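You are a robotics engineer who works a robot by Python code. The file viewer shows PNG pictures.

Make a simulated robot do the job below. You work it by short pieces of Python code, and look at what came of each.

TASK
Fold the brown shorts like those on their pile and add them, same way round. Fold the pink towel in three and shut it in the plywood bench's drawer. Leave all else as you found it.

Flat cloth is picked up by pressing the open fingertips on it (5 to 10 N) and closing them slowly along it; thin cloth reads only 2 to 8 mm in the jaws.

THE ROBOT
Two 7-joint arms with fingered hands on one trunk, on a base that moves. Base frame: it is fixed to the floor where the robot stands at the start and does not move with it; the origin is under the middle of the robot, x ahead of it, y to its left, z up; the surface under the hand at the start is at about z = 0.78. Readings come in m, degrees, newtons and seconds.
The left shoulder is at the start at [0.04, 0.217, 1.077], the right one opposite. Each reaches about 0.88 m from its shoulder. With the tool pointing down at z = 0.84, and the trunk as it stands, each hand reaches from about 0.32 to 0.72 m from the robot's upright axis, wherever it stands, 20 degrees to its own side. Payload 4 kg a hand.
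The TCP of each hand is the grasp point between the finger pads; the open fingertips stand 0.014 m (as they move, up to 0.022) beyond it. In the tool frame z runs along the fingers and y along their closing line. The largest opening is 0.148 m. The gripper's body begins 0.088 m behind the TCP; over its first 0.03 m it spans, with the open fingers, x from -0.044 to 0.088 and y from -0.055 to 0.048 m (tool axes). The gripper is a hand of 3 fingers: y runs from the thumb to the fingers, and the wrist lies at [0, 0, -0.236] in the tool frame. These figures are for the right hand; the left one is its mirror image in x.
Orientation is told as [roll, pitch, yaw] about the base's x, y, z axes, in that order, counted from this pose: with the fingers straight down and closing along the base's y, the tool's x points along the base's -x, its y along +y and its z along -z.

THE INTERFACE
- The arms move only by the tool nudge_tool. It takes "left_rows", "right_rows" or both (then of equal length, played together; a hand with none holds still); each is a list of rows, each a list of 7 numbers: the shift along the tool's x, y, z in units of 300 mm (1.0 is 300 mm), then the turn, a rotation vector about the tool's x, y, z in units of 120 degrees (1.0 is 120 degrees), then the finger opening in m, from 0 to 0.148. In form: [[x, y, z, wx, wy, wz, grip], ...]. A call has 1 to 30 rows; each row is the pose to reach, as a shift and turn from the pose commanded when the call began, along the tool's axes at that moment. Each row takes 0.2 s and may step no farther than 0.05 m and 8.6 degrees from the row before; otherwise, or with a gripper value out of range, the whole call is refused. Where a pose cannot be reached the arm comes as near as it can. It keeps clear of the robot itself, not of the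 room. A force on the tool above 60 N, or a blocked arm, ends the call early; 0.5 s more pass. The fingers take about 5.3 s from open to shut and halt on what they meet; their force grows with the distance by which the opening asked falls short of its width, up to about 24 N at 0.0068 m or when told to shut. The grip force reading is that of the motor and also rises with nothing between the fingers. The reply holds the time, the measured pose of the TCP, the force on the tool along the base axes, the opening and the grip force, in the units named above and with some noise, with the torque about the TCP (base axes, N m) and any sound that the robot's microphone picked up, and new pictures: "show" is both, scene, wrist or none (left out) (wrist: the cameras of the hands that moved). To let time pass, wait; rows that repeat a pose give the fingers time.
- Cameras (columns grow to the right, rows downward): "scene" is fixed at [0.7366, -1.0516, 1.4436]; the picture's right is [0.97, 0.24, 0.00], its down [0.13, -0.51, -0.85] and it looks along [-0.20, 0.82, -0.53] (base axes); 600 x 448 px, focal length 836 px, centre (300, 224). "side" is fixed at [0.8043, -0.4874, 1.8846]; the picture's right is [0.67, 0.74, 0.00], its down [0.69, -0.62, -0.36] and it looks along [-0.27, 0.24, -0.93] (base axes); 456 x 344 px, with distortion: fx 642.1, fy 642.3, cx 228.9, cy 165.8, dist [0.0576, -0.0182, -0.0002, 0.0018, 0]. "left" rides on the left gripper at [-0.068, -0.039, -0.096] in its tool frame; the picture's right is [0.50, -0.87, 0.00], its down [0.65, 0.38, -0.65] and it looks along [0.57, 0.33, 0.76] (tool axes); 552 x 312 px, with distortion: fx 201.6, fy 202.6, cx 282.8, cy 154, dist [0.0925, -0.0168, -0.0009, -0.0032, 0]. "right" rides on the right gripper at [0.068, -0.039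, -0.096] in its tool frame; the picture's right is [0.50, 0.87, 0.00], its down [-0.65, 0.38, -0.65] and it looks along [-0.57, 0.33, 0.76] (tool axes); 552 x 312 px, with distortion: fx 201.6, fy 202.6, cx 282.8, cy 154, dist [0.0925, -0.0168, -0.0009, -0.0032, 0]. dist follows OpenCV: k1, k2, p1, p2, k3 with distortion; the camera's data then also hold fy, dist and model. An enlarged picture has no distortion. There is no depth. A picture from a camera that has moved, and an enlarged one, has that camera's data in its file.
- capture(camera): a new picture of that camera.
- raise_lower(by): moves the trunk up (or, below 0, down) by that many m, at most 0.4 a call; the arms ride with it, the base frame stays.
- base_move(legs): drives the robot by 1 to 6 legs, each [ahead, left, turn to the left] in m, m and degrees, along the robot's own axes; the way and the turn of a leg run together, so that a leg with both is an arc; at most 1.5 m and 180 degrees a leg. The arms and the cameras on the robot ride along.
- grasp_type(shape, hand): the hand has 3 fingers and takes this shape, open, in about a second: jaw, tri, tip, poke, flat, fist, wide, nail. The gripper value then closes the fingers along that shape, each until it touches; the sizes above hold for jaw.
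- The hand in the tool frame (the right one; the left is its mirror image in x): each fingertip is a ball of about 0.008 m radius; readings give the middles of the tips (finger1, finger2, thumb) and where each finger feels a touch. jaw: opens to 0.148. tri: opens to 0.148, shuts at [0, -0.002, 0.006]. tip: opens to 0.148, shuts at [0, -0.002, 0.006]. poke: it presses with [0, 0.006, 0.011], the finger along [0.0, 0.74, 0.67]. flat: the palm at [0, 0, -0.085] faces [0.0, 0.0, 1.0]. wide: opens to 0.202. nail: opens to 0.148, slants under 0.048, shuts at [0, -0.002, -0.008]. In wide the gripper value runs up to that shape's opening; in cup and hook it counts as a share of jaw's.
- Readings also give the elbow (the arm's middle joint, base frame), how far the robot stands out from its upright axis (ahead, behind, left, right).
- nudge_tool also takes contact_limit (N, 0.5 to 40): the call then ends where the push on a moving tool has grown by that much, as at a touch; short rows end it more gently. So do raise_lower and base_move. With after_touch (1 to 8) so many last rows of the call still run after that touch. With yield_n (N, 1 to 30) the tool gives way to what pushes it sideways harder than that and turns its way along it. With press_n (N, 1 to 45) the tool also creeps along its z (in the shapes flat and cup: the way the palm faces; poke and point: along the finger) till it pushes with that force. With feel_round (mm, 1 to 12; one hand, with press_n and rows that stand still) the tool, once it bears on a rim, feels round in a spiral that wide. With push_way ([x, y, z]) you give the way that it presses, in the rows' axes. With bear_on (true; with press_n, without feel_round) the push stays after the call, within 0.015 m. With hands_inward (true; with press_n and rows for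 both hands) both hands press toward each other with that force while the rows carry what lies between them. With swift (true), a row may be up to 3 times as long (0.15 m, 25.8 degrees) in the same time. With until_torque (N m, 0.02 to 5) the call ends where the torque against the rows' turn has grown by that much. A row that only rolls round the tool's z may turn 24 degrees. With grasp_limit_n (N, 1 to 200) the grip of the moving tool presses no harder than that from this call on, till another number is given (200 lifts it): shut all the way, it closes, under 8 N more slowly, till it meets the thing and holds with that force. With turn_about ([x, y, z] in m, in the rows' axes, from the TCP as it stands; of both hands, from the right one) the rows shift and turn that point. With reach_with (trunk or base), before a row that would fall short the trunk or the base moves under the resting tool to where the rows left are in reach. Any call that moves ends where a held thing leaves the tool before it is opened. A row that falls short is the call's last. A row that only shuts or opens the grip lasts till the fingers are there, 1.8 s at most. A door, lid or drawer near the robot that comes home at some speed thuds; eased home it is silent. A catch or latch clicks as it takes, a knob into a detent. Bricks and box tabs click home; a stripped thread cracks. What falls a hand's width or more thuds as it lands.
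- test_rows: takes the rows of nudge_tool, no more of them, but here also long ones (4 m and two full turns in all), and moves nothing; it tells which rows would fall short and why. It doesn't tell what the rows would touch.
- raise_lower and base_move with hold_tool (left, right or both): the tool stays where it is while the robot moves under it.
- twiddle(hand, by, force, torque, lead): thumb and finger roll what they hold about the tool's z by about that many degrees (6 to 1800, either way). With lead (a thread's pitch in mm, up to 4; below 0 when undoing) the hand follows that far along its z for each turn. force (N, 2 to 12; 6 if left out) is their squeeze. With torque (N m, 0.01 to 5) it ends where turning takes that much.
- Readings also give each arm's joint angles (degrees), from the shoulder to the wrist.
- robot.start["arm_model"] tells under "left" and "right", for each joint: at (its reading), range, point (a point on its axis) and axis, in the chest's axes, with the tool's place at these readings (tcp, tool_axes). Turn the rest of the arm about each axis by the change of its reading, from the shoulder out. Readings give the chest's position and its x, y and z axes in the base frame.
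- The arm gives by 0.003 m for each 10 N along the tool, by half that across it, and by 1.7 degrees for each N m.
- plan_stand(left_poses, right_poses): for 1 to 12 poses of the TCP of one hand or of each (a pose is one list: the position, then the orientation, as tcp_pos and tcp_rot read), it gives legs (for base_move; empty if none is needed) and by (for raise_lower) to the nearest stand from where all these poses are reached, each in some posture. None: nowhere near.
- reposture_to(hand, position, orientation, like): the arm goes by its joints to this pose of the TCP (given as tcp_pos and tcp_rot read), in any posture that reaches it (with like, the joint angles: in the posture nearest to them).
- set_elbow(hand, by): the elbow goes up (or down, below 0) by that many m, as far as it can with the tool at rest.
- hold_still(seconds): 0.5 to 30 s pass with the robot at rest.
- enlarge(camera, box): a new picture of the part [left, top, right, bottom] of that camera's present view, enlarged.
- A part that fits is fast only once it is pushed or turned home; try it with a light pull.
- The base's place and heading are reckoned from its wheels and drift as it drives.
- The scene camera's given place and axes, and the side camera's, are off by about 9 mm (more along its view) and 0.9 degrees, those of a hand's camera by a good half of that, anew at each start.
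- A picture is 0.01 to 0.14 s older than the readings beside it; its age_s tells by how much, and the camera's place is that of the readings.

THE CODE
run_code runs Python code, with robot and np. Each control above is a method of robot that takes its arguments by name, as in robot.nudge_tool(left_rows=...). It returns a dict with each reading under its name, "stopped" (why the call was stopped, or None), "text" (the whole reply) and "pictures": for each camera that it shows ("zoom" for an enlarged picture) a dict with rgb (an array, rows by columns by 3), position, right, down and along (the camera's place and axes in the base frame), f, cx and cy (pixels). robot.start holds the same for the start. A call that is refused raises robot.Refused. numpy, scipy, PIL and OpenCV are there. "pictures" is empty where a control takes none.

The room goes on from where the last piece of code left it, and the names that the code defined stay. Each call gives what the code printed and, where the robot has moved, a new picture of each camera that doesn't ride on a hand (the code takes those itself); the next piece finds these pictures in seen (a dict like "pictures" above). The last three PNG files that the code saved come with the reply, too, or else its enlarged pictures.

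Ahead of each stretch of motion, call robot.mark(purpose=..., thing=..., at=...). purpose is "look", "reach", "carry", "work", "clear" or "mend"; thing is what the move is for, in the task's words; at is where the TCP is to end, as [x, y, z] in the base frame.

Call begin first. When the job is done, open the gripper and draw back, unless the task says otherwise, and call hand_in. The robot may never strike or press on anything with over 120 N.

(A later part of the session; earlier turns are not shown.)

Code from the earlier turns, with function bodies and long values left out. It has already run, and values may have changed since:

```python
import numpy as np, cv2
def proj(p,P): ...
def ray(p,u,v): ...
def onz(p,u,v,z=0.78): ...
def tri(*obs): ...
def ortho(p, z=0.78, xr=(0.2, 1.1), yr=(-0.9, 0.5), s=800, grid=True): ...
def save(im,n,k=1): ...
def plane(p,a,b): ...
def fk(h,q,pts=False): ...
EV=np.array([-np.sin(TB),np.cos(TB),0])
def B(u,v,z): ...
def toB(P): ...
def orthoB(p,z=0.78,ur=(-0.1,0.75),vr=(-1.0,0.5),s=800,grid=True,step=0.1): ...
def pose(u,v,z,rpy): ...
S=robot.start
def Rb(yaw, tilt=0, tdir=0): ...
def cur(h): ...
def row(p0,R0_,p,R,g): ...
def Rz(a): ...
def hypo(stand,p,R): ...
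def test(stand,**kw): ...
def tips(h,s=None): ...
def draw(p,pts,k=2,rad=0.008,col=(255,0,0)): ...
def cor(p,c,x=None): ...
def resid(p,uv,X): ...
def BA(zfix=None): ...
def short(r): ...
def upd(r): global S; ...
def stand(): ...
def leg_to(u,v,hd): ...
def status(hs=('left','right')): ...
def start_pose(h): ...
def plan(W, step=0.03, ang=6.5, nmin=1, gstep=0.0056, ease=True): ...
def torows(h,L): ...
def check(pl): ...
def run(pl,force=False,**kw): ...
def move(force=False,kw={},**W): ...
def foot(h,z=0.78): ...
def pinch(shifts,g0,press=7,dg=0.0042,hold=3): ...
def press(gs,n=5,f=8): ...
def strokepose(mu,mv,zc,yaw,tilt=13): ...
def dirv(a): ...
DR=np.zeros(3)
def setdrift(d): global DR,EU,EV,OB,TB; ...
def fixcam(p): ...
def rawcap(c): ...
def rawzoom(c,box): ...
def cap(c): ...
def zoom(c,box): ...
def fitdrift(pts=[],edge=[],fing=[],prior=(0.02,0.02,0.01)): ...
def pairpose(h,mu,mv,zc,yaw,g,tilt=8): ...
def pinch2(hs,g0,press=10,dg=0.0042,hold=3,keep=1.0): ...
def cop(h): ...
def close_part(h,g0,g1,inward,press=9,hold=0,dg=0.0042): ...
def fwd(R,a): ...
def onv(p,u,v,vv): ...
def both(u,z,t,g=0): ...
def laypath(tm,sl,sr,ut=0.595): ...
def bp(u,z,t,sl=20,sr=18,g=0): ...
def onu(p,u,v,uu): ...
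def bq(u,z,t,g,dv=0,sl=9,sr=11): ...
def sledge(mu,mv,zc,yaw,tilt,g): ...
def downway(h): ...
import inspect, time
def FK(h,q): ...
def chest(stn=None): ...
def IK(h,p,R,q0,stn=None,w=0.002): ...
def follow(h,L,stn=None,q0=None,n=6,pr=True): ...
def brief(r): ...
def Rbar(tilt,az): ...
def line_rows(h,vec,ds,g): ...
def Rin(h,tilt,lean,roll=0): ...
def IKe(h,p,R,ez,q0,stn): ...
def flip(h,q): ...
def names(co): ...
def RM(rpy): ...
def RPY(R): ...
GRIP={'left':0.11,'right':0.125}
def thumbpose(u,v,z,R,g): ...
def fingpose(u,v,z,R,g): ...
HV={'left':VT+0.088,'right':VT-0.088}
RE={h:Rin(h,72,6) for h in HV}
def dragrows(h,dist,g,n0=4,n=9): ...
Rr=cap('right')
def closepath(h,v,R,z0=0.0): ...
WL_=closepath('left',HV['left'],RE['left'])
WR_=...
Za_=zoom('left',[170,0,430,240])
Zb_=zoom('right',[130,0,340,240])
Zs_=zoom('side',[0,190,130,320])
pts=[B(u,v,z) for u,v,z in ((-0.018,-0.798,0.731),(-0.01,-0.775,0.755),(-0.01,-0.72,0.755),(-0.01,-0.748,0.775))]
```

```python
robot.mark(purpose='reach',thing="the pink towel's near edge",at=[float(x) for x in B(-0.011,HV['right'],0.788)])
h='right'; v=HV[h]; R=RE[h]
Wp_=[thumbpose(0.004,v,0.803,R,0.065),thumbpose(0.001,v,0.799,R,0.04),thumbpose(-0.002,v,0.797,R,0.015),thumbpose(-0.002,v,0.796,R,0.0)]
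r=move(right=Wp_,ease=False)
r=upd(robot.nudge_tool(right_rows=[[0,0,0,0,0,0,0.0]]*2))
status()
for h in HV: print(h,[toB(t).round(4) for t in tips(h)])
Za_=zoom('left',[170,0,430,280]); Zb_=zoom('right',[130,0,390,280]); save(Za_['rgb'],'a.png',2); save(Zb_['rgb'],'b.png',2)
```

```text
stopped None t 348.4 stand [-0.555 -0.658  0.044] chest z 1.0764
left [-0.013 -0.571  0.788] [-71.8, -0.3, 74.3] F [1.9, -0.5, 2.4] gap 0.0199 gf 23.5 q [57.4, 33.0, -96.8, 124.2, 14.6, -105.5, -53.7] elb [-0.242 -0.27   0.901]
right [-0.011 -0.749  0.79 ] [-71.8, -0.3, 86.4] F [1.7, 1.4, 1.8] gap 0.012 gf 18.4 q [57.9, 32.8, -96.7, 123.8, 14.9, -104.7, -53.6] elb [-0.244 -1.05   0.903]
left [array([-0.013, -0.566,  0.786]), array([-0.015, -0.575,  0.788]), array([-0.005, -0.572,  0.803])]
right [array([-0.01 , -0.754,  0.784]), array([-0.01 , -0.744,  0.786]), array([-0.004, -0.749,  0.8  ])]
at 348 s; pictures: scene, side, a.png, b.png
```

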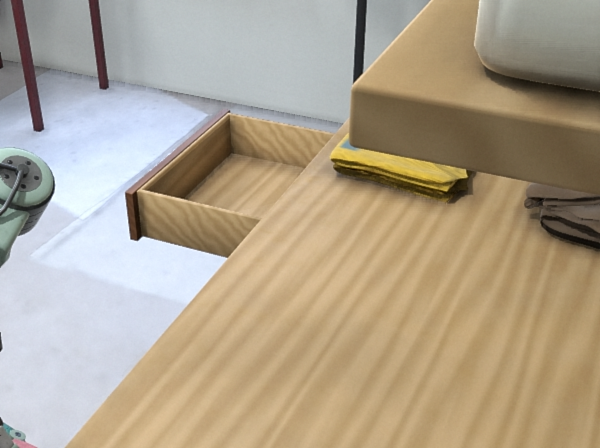

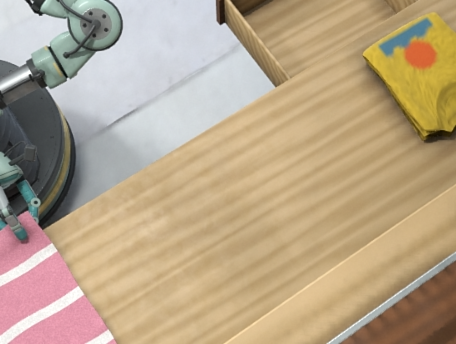

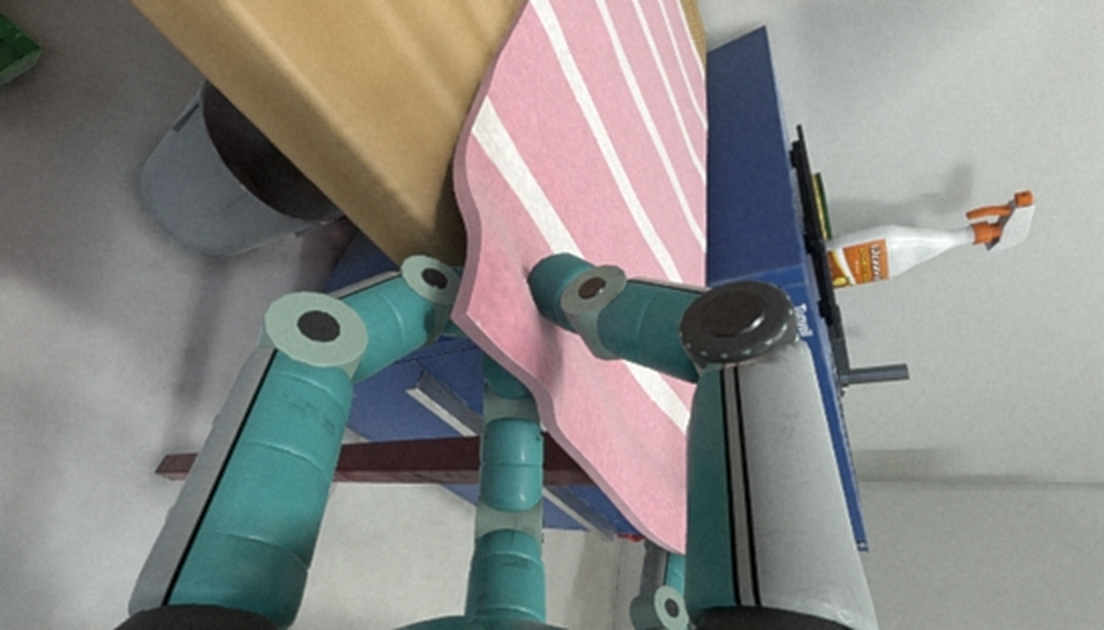

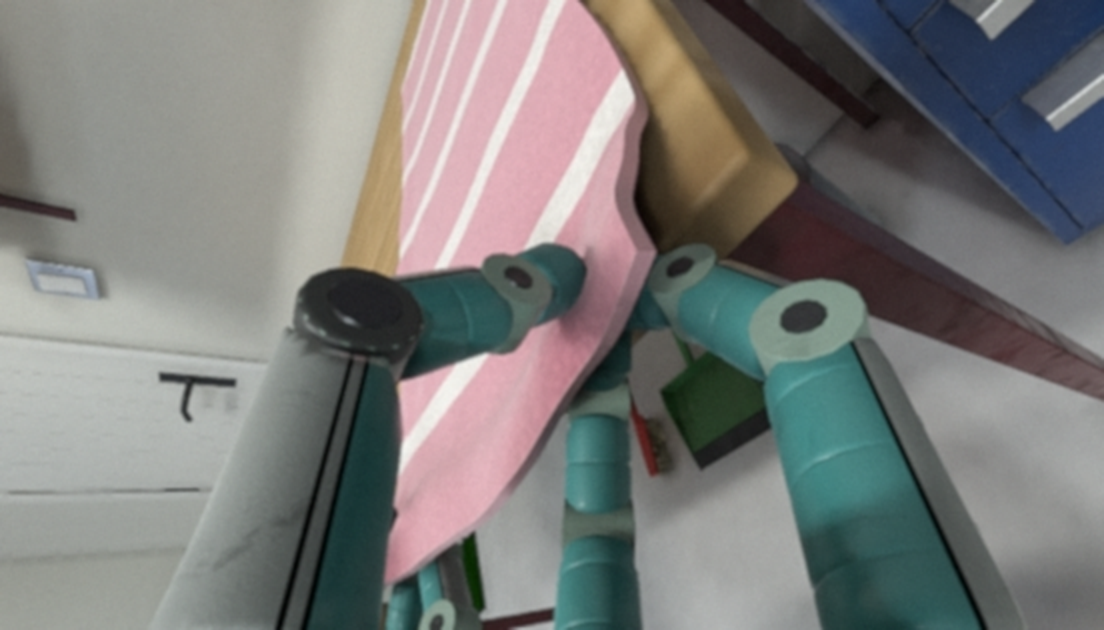

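```python
for h in HV: GRIP[h]=0.0
DZ={'left':0.0,'right':0.006}
def pairW(u,dv,z,tilt,lean=8): return {h:(B(u,HV[h]+dv,z+DZ[h]),Rin(h,tilt,lean),0.0) for h in HV}
def seq(L): return {h:[x[h] for x in L] for h in HV}
Wl=seq([pairW(-0.008,0.004,0.86,68,7),pairW(0.005,0.015,1.05,60),pairW(0.01,0.02,1.22,55),pairW(0.005,0.02,1.335,55)])
robot.mark(purpose='work',thing='the pink towel',at=[float(x) for x in Wl['left'][-1][0]])
r=move(**Wl,step=0.03); status()
L=cap('left'); Rr=cap('right'); save(L['rgb'],'a.png',2); save(Rr['rgb'],'b.png',2)
```

```text
stopped None t 353.8 stand [-0.555 -0.658  0.044] chest z 1.0758
left [ 0.006 -0.553  1.335] [-55.1, -0.2, 72.6] F [1.2, 0.6, 2.3] gap 0.0198 gf 23.9 q [126.3, 24.0, -65.1, 85.6, 117.9, -124.1, -85.2] elb [-0.241 -0.32   1.291]
right [ 0.006 -0.729  1.34 ] [-54.9, -0.1, 88.7] F [1.9, 0.4, 0.1] gap 0.0104 gf 10.8 q [124.8, 17.4, -61.0, 81.5, 116.6, -128.4, -82.3] elb [-0.231 -0.961  1.292]
at 355 s; pictures: scene, side, a.png, b.png
```

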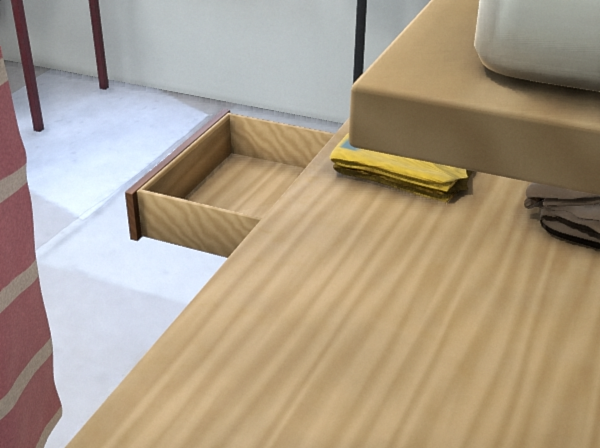

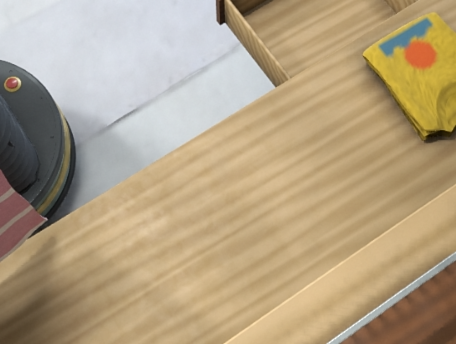

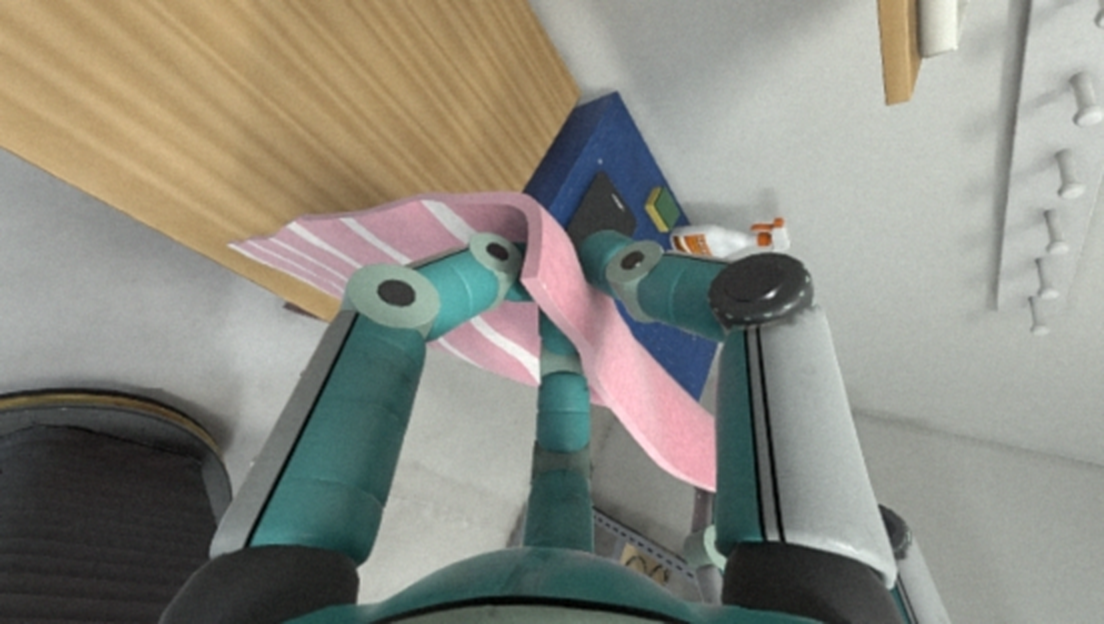

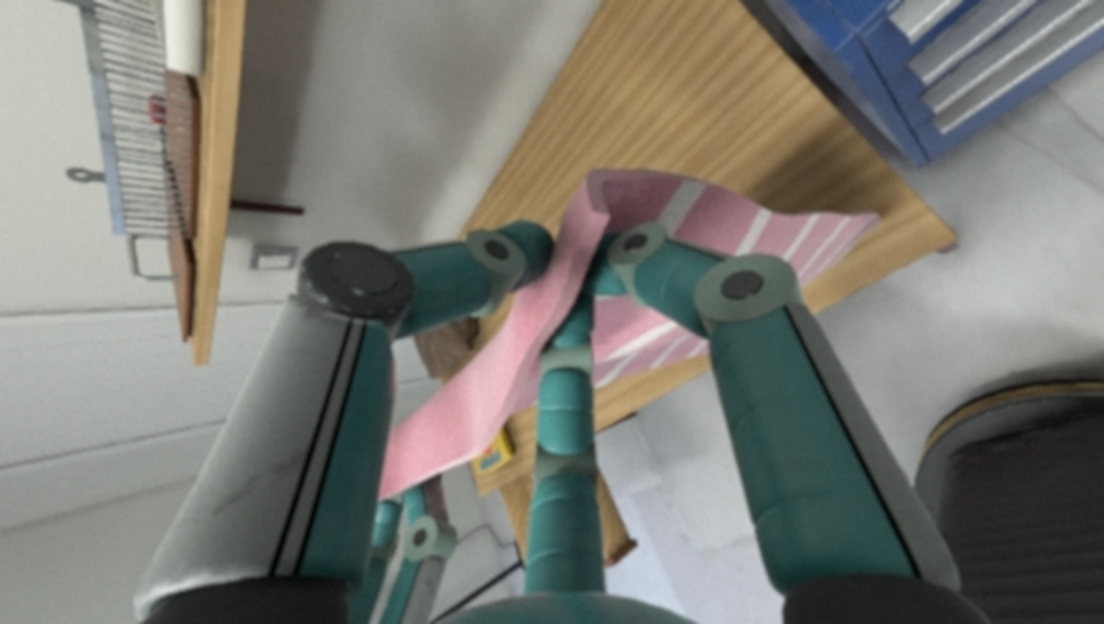

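```python
Za_=zoom('left',[90,90,190,160]); Zb_=zoom('right',[370,80,470,150]); Zs_=zoom('side',[0,160,100,270])
save(Za_['rgb'],'a.png',2); save(Zb_['rgb'],'b.png',2); save(Zs_['rgb'],'c.png',2)
print([toB(t).round(4) for t in tips('right')],S['right_finger_gap'],S['right_grip_force'])
```

```text
[array([ 0.007, -0.734,  1.335]), array([ 0.006, -0.723,  1.336]), array([ 0.018, -0.727,  1.347])] 0.0104 10.8
at 356 s; pictures: a.png, b.png, c.png
```

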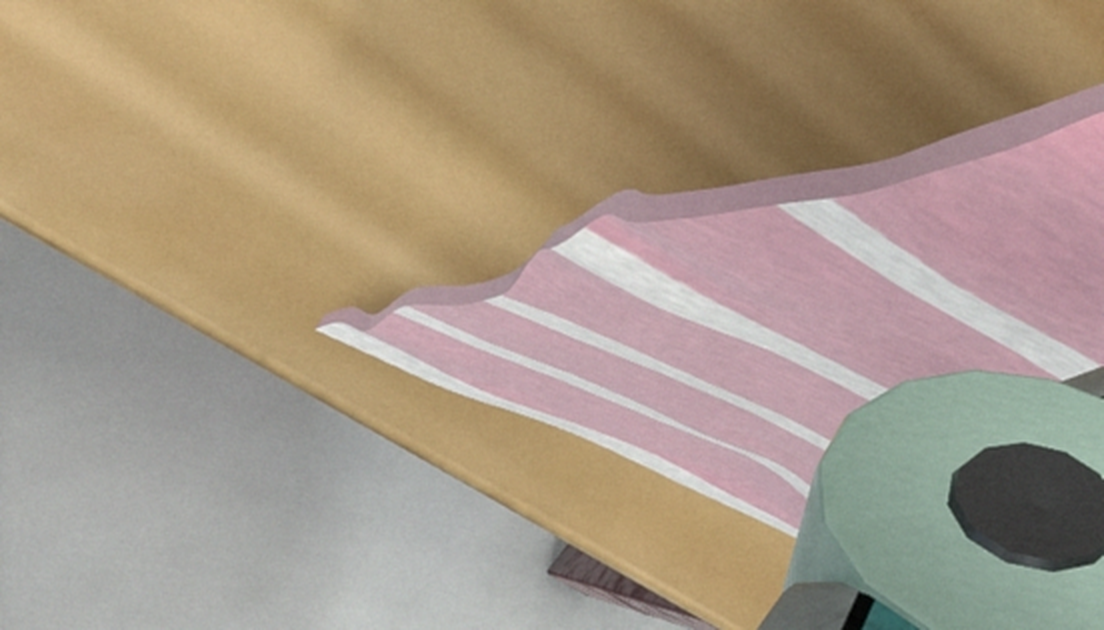

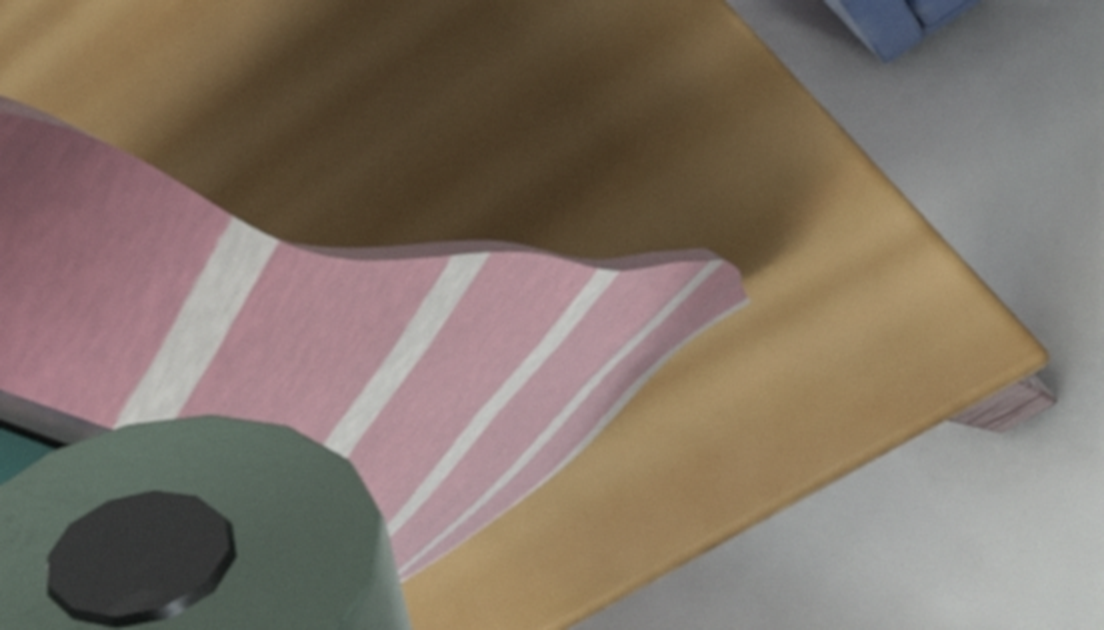

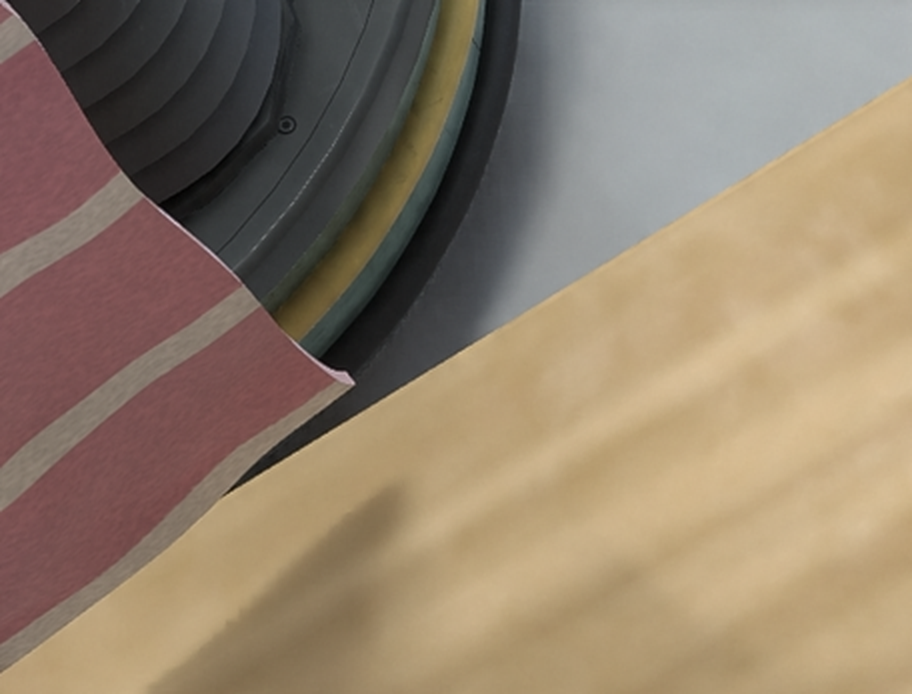

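```python
X,e=tri((Za_,318/2,329/2),(Zs_,352/2,380/2)); print('BL',toB(X).round(4),np.round(e,4))
print('BR',[toB(onz(Zb_,748/2,299/2,z)).round(3) for z in (0.81,0.825,0.84)])
if toB(X)[2]>0.795:
    robot.mark(purpose='work',thing='the pink towel',at=[float(x) for x in cur('left')[0]+0.28*EV])
    r=upd(robot.base_move(legs=[leg_to(-0.535,-0.375,0)])); CMD={'left':None,'right':None}
    status()
    L=cap('left'); Rr=cap('right'); save(L['rgb'],'a.png',2); save(Rr['rgb'],'b.png',2)
```

```text
BL [ 0.016 -0.521  0.84 ] [0.002 0.002]
BR [array([ 0.048, -0.762,  0.81 ]), array([ 0.046, -0.763,  0.825]), array([ 0.044, -0.764,  0.84 ])]
stopped None t 358.0 stand [-0.535 -0.373 -0.056] chest z 1.0758
left [ 0.026 -0.268  1.334] [-55.0, -0.1, 72.6] F [2.0, 0.4, 1.4] gap 0.0198 gf 24.2 q [126.2, 24.0, -65.0, 85.6, 117.8, -124.0, -85.3] elb [-0.222 -0.036  1.291]
right [ 0.026 -0.444  1.341] [-54.8, 0.0, 88.8] F [2.7, 0.6, 1.3] gap 0.0104 gf 10.5 q [124.8, 17.4, -61.0, 81.5, 116.7, -128.5, -82.3] elb [-0.211 -0.677  1.292]
at 360 s; pictures: scene, side, a.png, b.png
```

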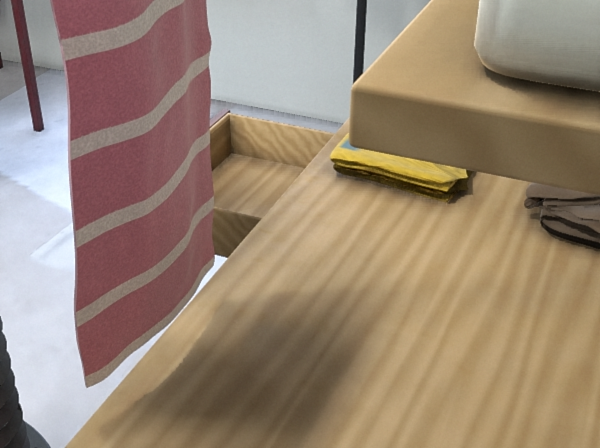

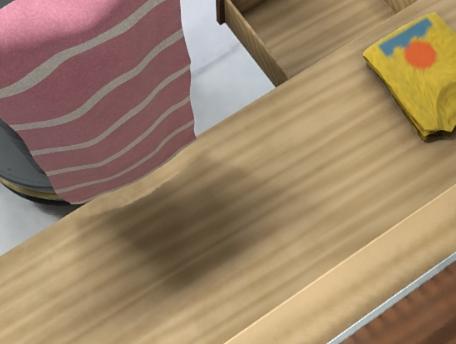

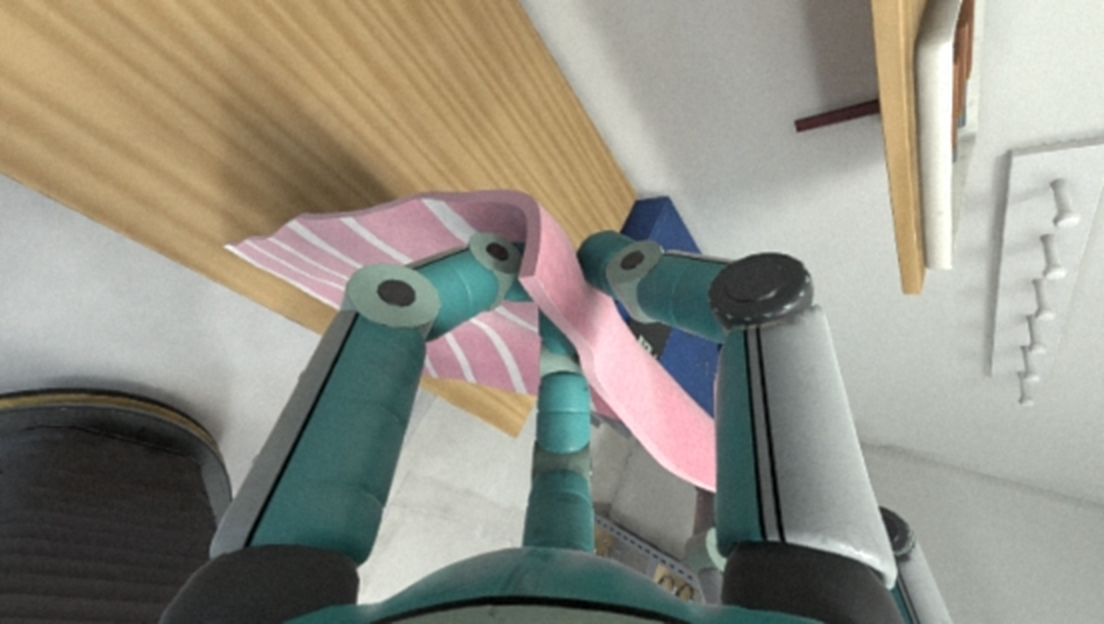

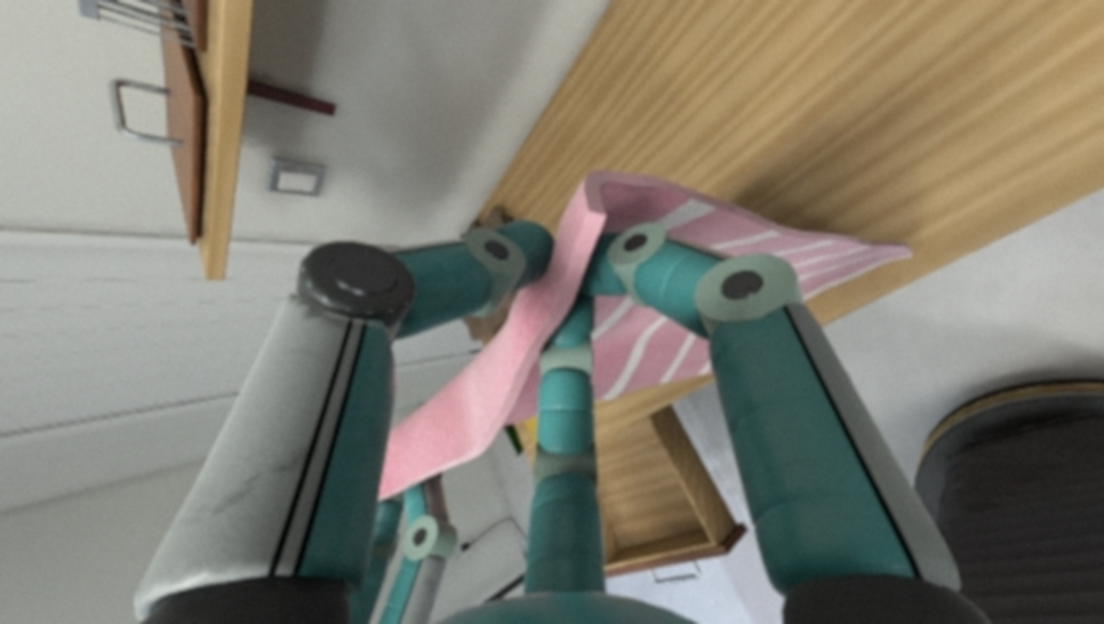

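```python
Zc=zoom('scene',[20,220,300,429]); Zs_=zoom('side',[20,90,240,256])
save(Zc['rgb'],'a.png',2); save(Zs_['rgb'],'b.png',2.5)
L=cap('left'); Rr=cap('right'); save(np.vstack([L['rgb'],Rr['rgb']]),'c.png',2)
```

```text
at 362 s; pictures: a.png, b.png, c.png
```

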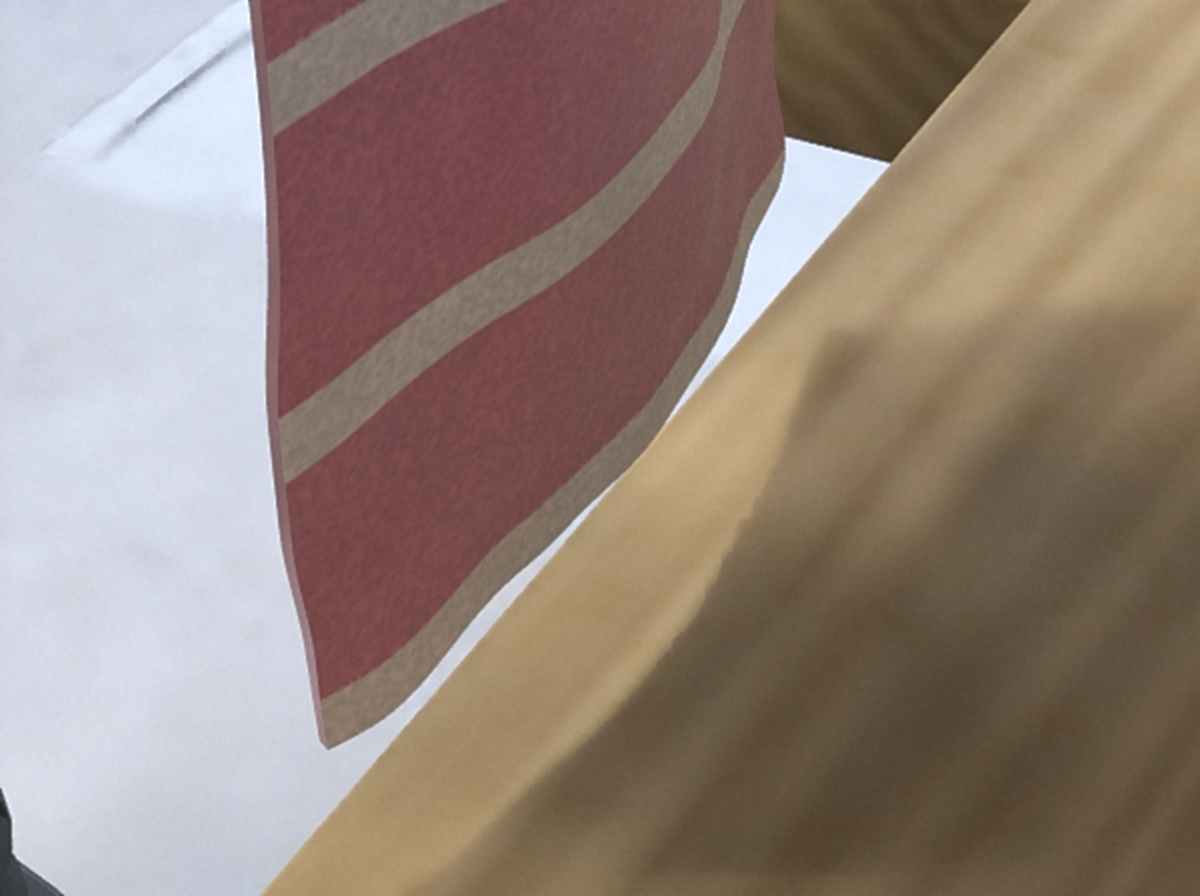

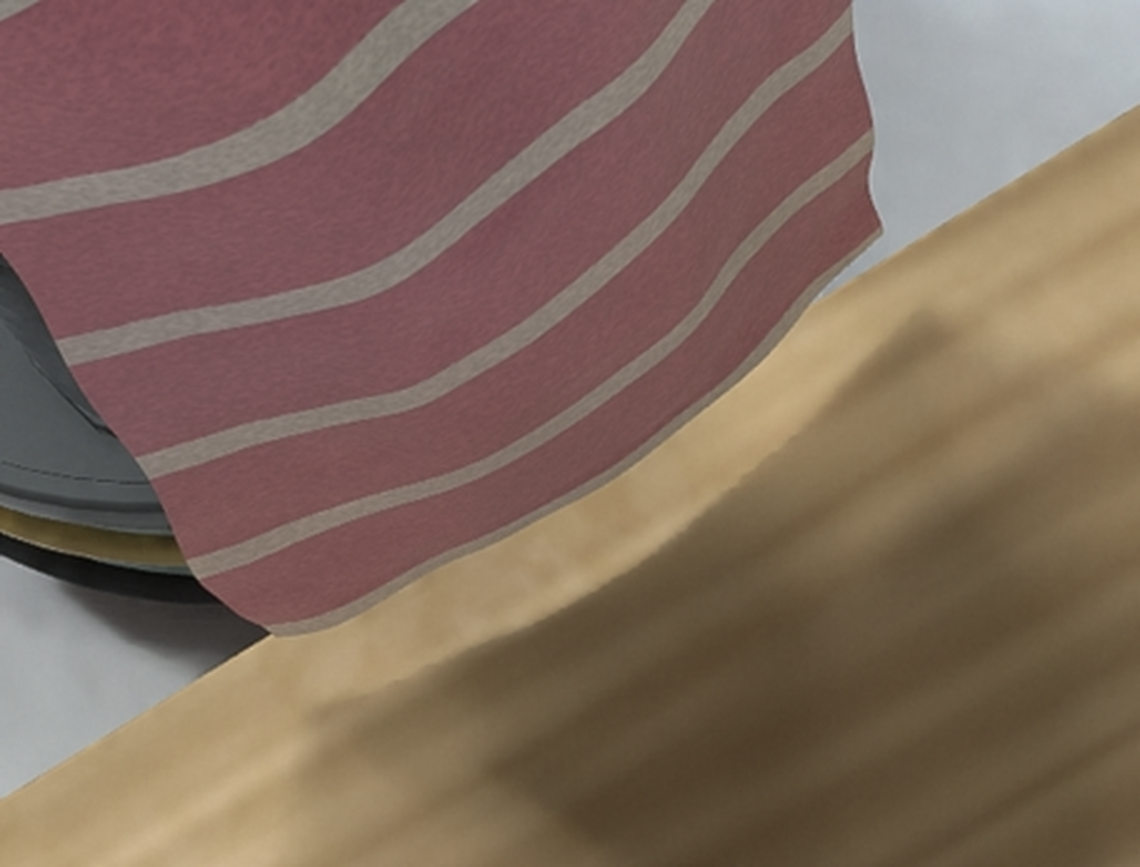

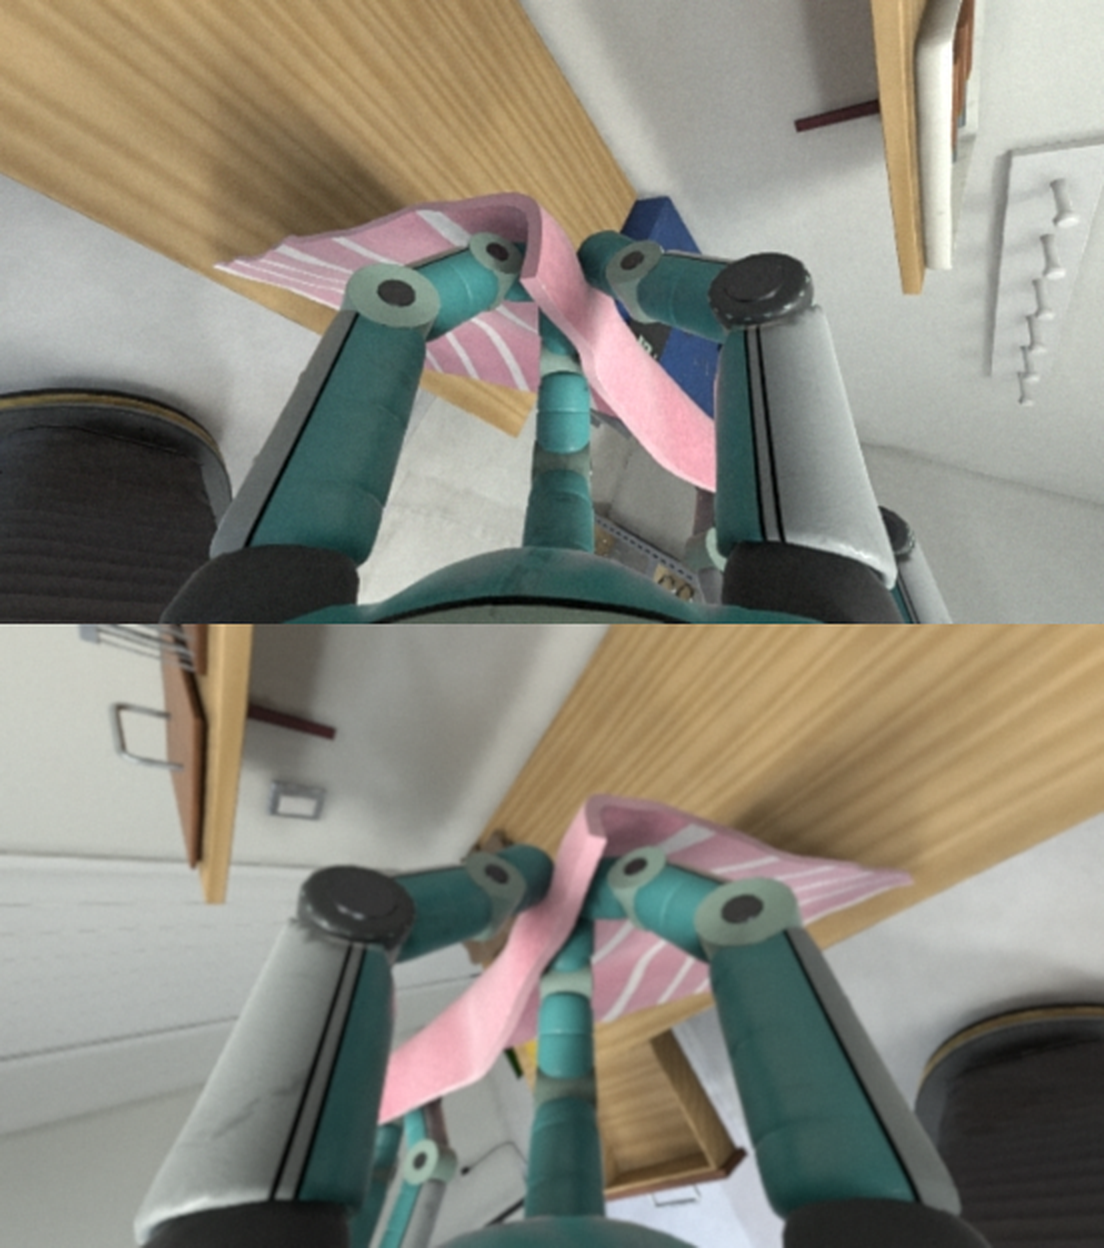

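```python
for nm,a_,b_ in (('BR',(328,748),(273,635)),('BL',(784,165),(883,231))):
    X,e=tri((Zc,a_[0]/2,a_[1]/2),(Zs_,b_[0]/2.5,b_[1]/2.5)); print(nm,toB(X).round(4),np.round(e,4))
print('mid',toB(onz(Zs_,600/2.5,487/2.5,0.84)).round(3))
for p,uv in ((L,(0,171)),(L,(200,270)),(L,(516,433)),(Rr,(1104,785-624)),(Rr,(900,902-624))): print('edge',toB(onz(p,uv[0]/2,uv[1]/2,0.768)).round(4))
```

```text
BR [ 0.022 -0.478  0.828] [0.001 0.001]
BL [ 0.018 -0.236  0.842] [0. 0.]
mid [ 0.042 -0.363  0.84 ]
edge [ 0.01  -0.09   0.768]
edge [ 0.011 -0.239  0.768]
edge [ 0.013 -0.806  0.768]
edge [ 0.019 -0.624  0.768]
edge [ 0.01  -0.452  0.768]
at 362 s; pictures: none, as the robot has not moved
```

```python
setdrift(DR+np.array([0.008,0,0])); CMD={'left':None,'right':None}
HV={h:toB(cur(h)[0])[1] for h in HV}; print(HV,[toB(cur(h)[0]) for h in HV])
DZ={'left':0.0,'right':0.009}
ZB=0.7785+0.499   # left hand's height at which the tail is level with the top
Wl=seq([pairW(-0.025,0,ZB+0.03,55),pairW(-0.038,0,ZB-0.005,55),pairW(-0.02,0,ZB-0.028,55),pairW(0.04,0,ZB-0.055,55)])
robot.mark(purpose='work',thing='the pink towel',at=[float(x) for x in B(0.33,HV['left'],0.95)])
r=move(**Wl,step=0.012); status()
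Zc=zoom('scene',[20,220,300,429]); Zs_=zoom('side',[20,90,240,256])
save(Zc['rgb'],'a.png',2); save(Zs_['rgb'],'b.png',2.5)
Za_=zoom('left',[40,70,200,170]); Zb_=zoom('right',[370,70,530,170]); save(np.vstack([Za_['rgb'],Zb_['rgb']]),'c.png',1.6)
```

```text
{'left': np.float64(-0.26776293482438474), 'right': np.float64(-0.44358757755172723)} [array([ 0.018, -0.268,  1.334]), array([ 0.018, -0.444,  1.341])]
stopped None t 365.6 stand [-0.543 -0.373 -0.056] chest z 1.0755
left [ 0.04  -0.269  1.223] [-55.0, -0.2, 72.5] F [1.5, 1.2, 1.7] gap 0.0198 gf 24.1 q [113.7, 29.4, -66.6, 102.7, 107.3, -118.2, -79.2] elb [-0.201 -0.005  1.221]
right [ 0.04  -0.445  1.231] [-54.8, -0.1, 88.8] F [2.2, 0.1, 1.4] gap 0.0104 gf 10.5 q [112.8, 22.7, -63.7, 99.0, 107.5, -122.9, -76.0] elb [-0.188 -0.71   1.223]
at 367 s; pictures: scene, side, a.png, b.png, c.png
```

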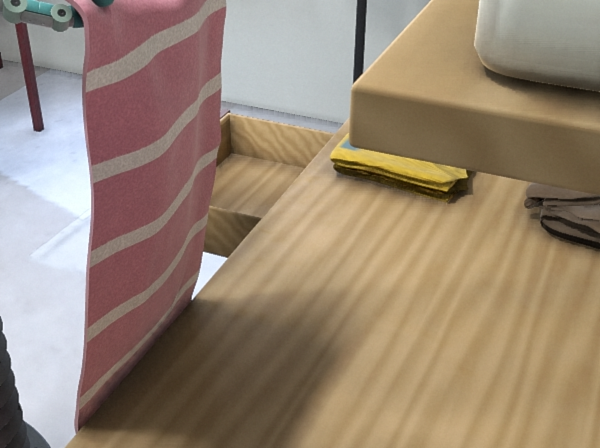

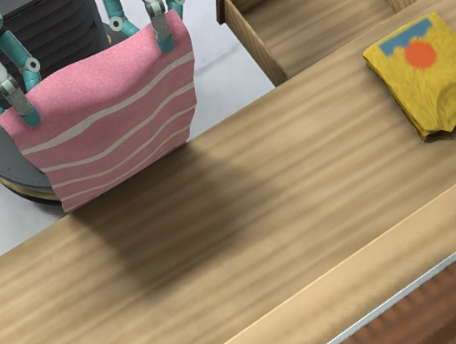

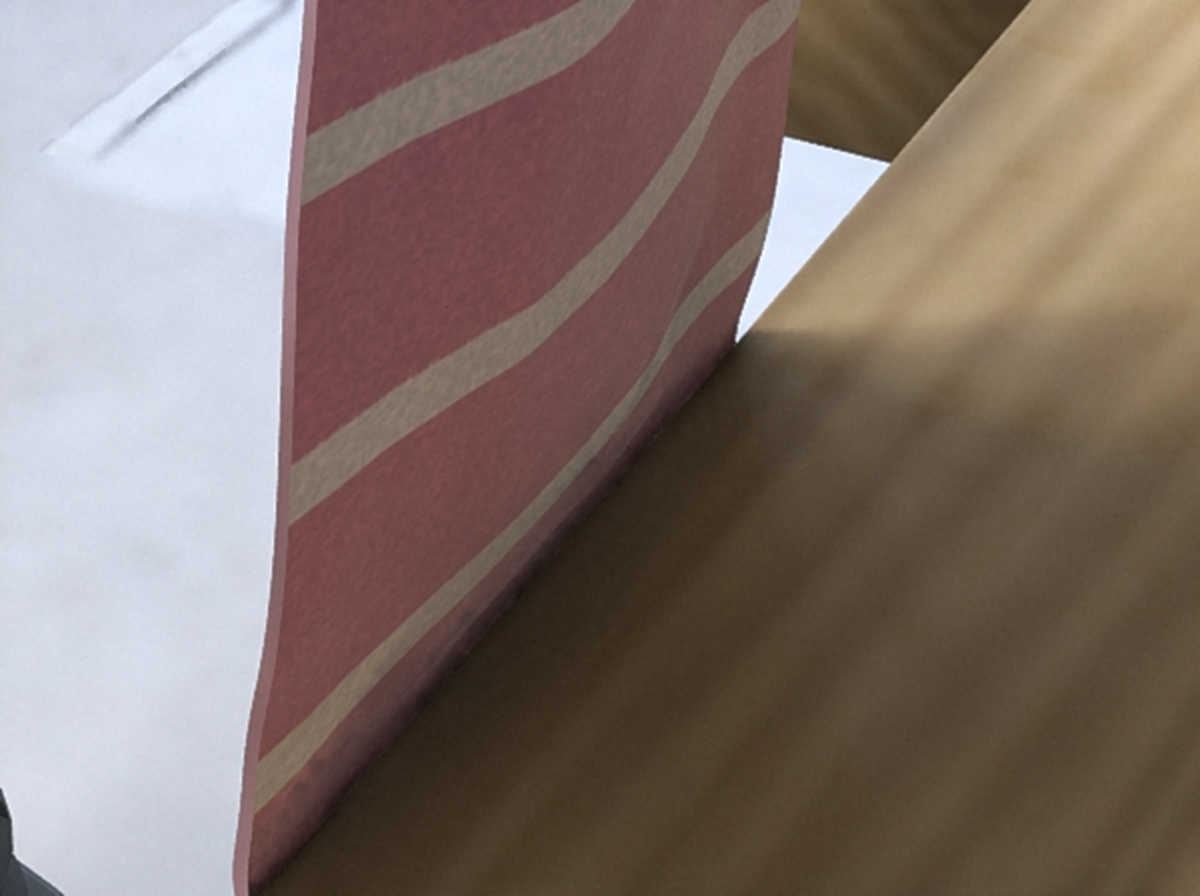

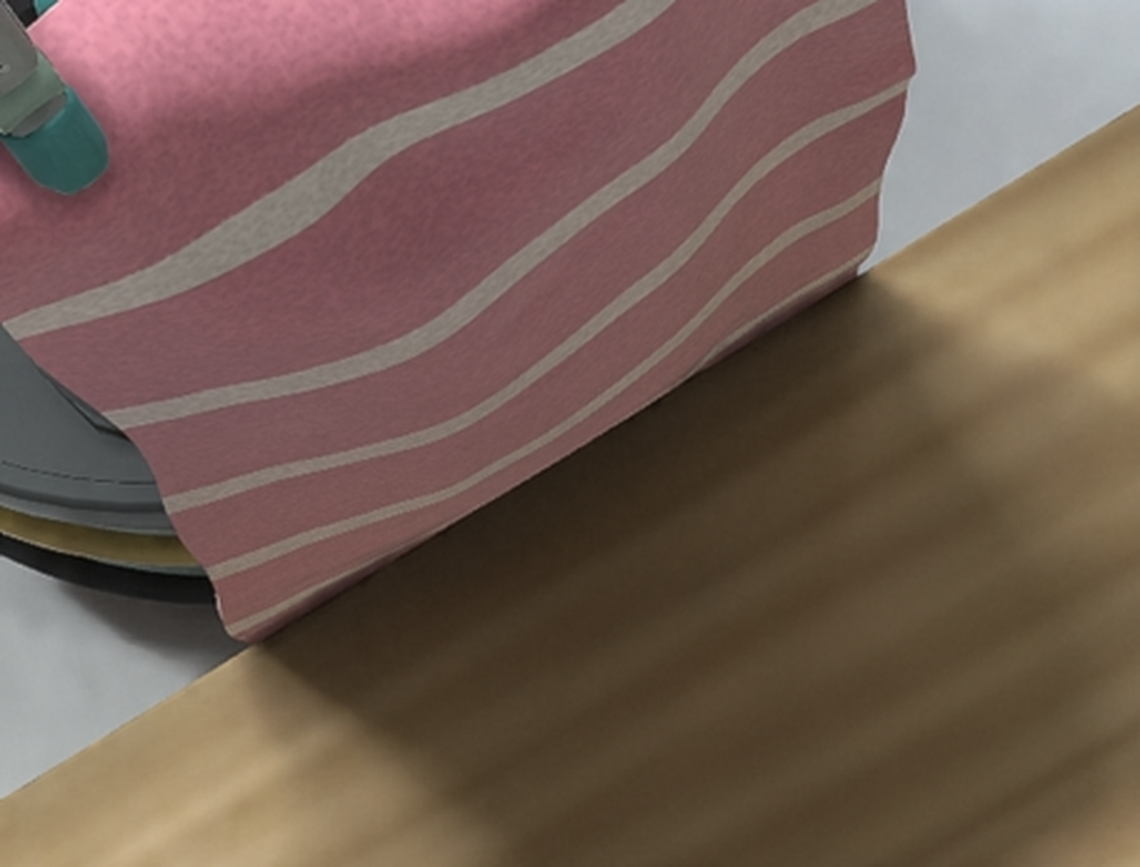

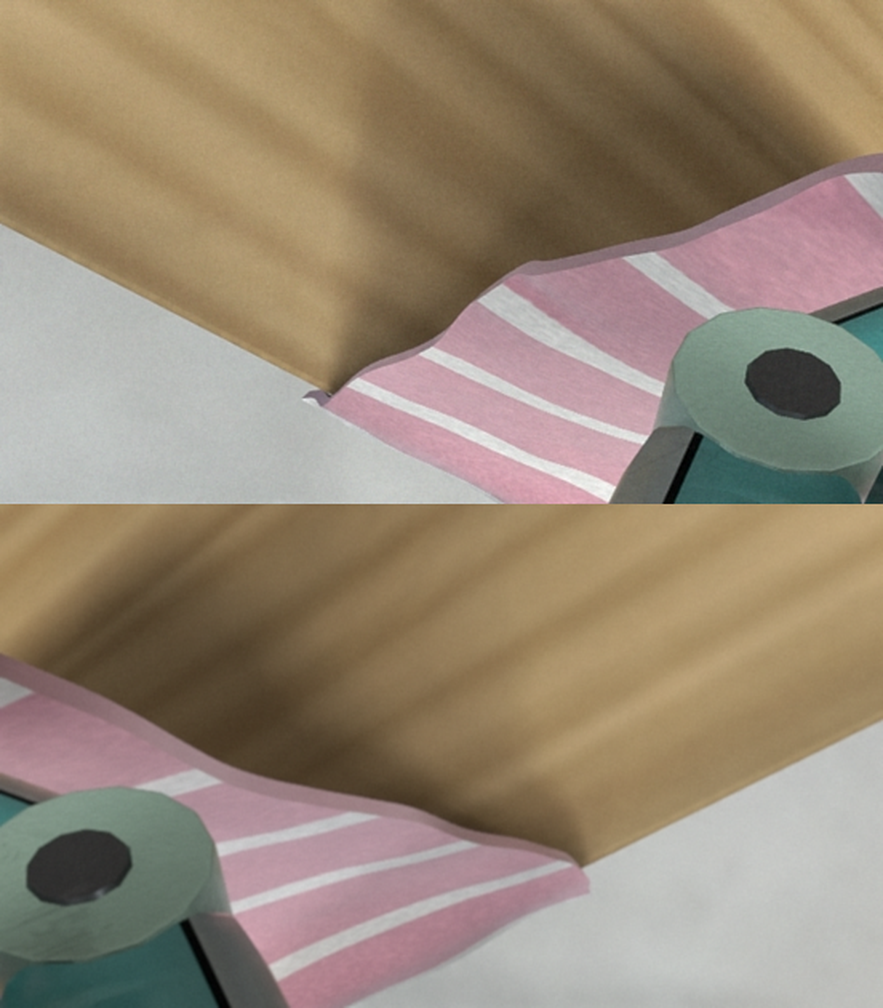

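```python
from scipy.optimize import minimize
class Rod:
    def __init__(s,Lf=0.52,N=40,c=0.0215,mu=0.5,t=0.0045):
        s.N=N; s.h=Lf/N; s.B=c**3; s.mu=mu; s.t=t; s.th=np.full(N,-np.pi/2); s.P=None; s.fn=np.zeros(N); s.tg=np.zeros((N,2)); s.floor=np.zeros(N); s.k=30.
    def pts(s,th,H): return H+np.cumsum(s.h*np.c_[np.cos(th),np.sin(th)],0)
    def sd(s,P):
        r=0.003; x=r-P[:,0]; y=P[:,1]-s.floor+r; y2=-0.024+r-P[:,1]; sg=np.where(y>y2,1.,-1.); y=np.maximum(y,y2)
        o=(x>0)&(y>0); d=np.where(o,np.hypot(x,y),np.maximum(x,y)); dd=np.maximum(np.hypot(x,y),1e-9)
        n=np.where(o[:,None],np.c_[-x/dd,sg*y/dd],np.where((x>y)[:,None],np.array([-1.,0]),np.c_[0*x,sg]))
        return d-r-s.t/2,n
    def step(s,H,a0):
        H=np.array(H); Pp=s.P
        def f(th):
            P=s.pts(th,H); dth=np.diff(np.r_[a0,th]); E=s.B/(2*s.h)*(dth@dth)+s.h*P[:,1].sum()
            g=s.B/s.h*(dth-np.r_[dth[1:],0]); G=np.zeros_like(P); G[:,1]+=s.h
            d,n=s.sd(P); pen=np.minimum(d,0); E+=0.5*s.k*pen@pen; G+=s.k*pen[:,None]*n
            if Pp is not None:
                sl=((P-Pp)*s.tg).sum(1); q=np.sqrt(sl*sl+(5e-5)**2); E+=s.mu*s.fn@q; G+=(s.mu*s.fn*sl/q)[:,None]*s.tg
            Gs=np.cumsum(G[::-1],0)[::-1]; g+=s.h*(-np.sin(th)*Gs[:,0]+np.cos(th)*Gs[:,1])
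            return E*1e4,g*1e4
        for it in range(2):
            s.th=minimize(f,s.th,jac=True,method='L-BFGS-B',options=dict(maxiter=500,maxcor=30,ftol=1e-13,gtol=1e-6)).x
            P=s.pts(s.th,H); d,n=s.sd(P); s.fn=-s.k*np.minimum(d,0); s.tg=np.c_[n[:,1],-n[:,0]]
        s.P=P; s.H=H; s.a=a0; return P
    def go(s,path,ds=0.006):
        for H,a in path:
            H=np.array(H); n=max(1,int(np.ceil(np.linalg.norm(H-s.H)/ds))); H0,a0=s.H,s.a
            for k in range(1,n+1): s.step(H0+(H-H0)*k/n,a0+(a-a0)*k/n)
        return s.P
import copy
def ang(tilt): return np.radians(tilt-90)
t0=time.time()
rod=Rod(); rod.step((-0.03,0.55),ang(55)); print('hang',0.55-rod.P[-1,1],rod.P[-1,0]+0.03)
rod.go([((-0.033,0.495),ang(55)),((-0.015,0.472),ang(55)),((0.045,0.445),ang(55))]); print(rod.P[-1],time.time()-t0)
rod0=copy.deepcopy(rod)
def show(rs,name='a.png'):
    im=np.full((700,900,3),255,np.uint8); T=lambda P:np.c_[150+P[:,0]*1200,580-P[:,1]*1200].astype(np.int32)
    cv2.rectangle(im,(150,580),(900,609),(200,170,120),-1)
    for i,(P,H) in enumerate(rs): cv2.polylines(im,[T(np.vstack([H,P]))],False,[(200,0,0),(0,150,0),(0,0,200),(150,0,150)][i%4],1,cv2.LINE_AA)
    save(im,name)
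rs=[]
for mu in (0.35,0.6):
  for pth in ([(0.10,0.42),(0.16,0.37),(0.30,0.23)],[(0.11,0.43),(0.19,0.37),(0.31,0.24)]):
    r_=copy.deepcopy(rod0); r_.mu=mu; o=[]
    for H in pth: P=r_.go([(H,ang(55))]); o.append(P[-1].round(3)); rs.append((P,r_.H))
    print(mu,pth,o,round(time.time()-t0))
show(rs)
```

```text
hang 0.5199475933044131 0.001283199065384575
[-0.004 -0.072] 0.09794878959655762
0.35 [(0.1, 0.42), (0.16, 0.37), (0.3, 0.23)] [array([-0.004, -0.085]), array([-0.005, -0.09 ]), array([-0.005, -0.09 ])] 1
0.35 [(0.11, 0.43), (0.19, 0.37), (0.31, 0.24)] [array([ 0.083, -0.086]), array([ 0.082, -0.085]), array([ 0.082, -0.033])] 2
0.6 [(0.1, 0.42), (0.16, 0.37), (0.3, 0.23)] [array([-0.005, -0.078]), array([-0.006, -0.089]), array([-0.005, -0.09 ])] 3
0.6 [(0.11, 0.43), (0.19, 0.37), (0.31, 0.24)] [array([-0.004, -0.073]), array([-0.007, -0.075]), array([-0.007, -0.076])] 3
at 367 s; pictures: a.png
```

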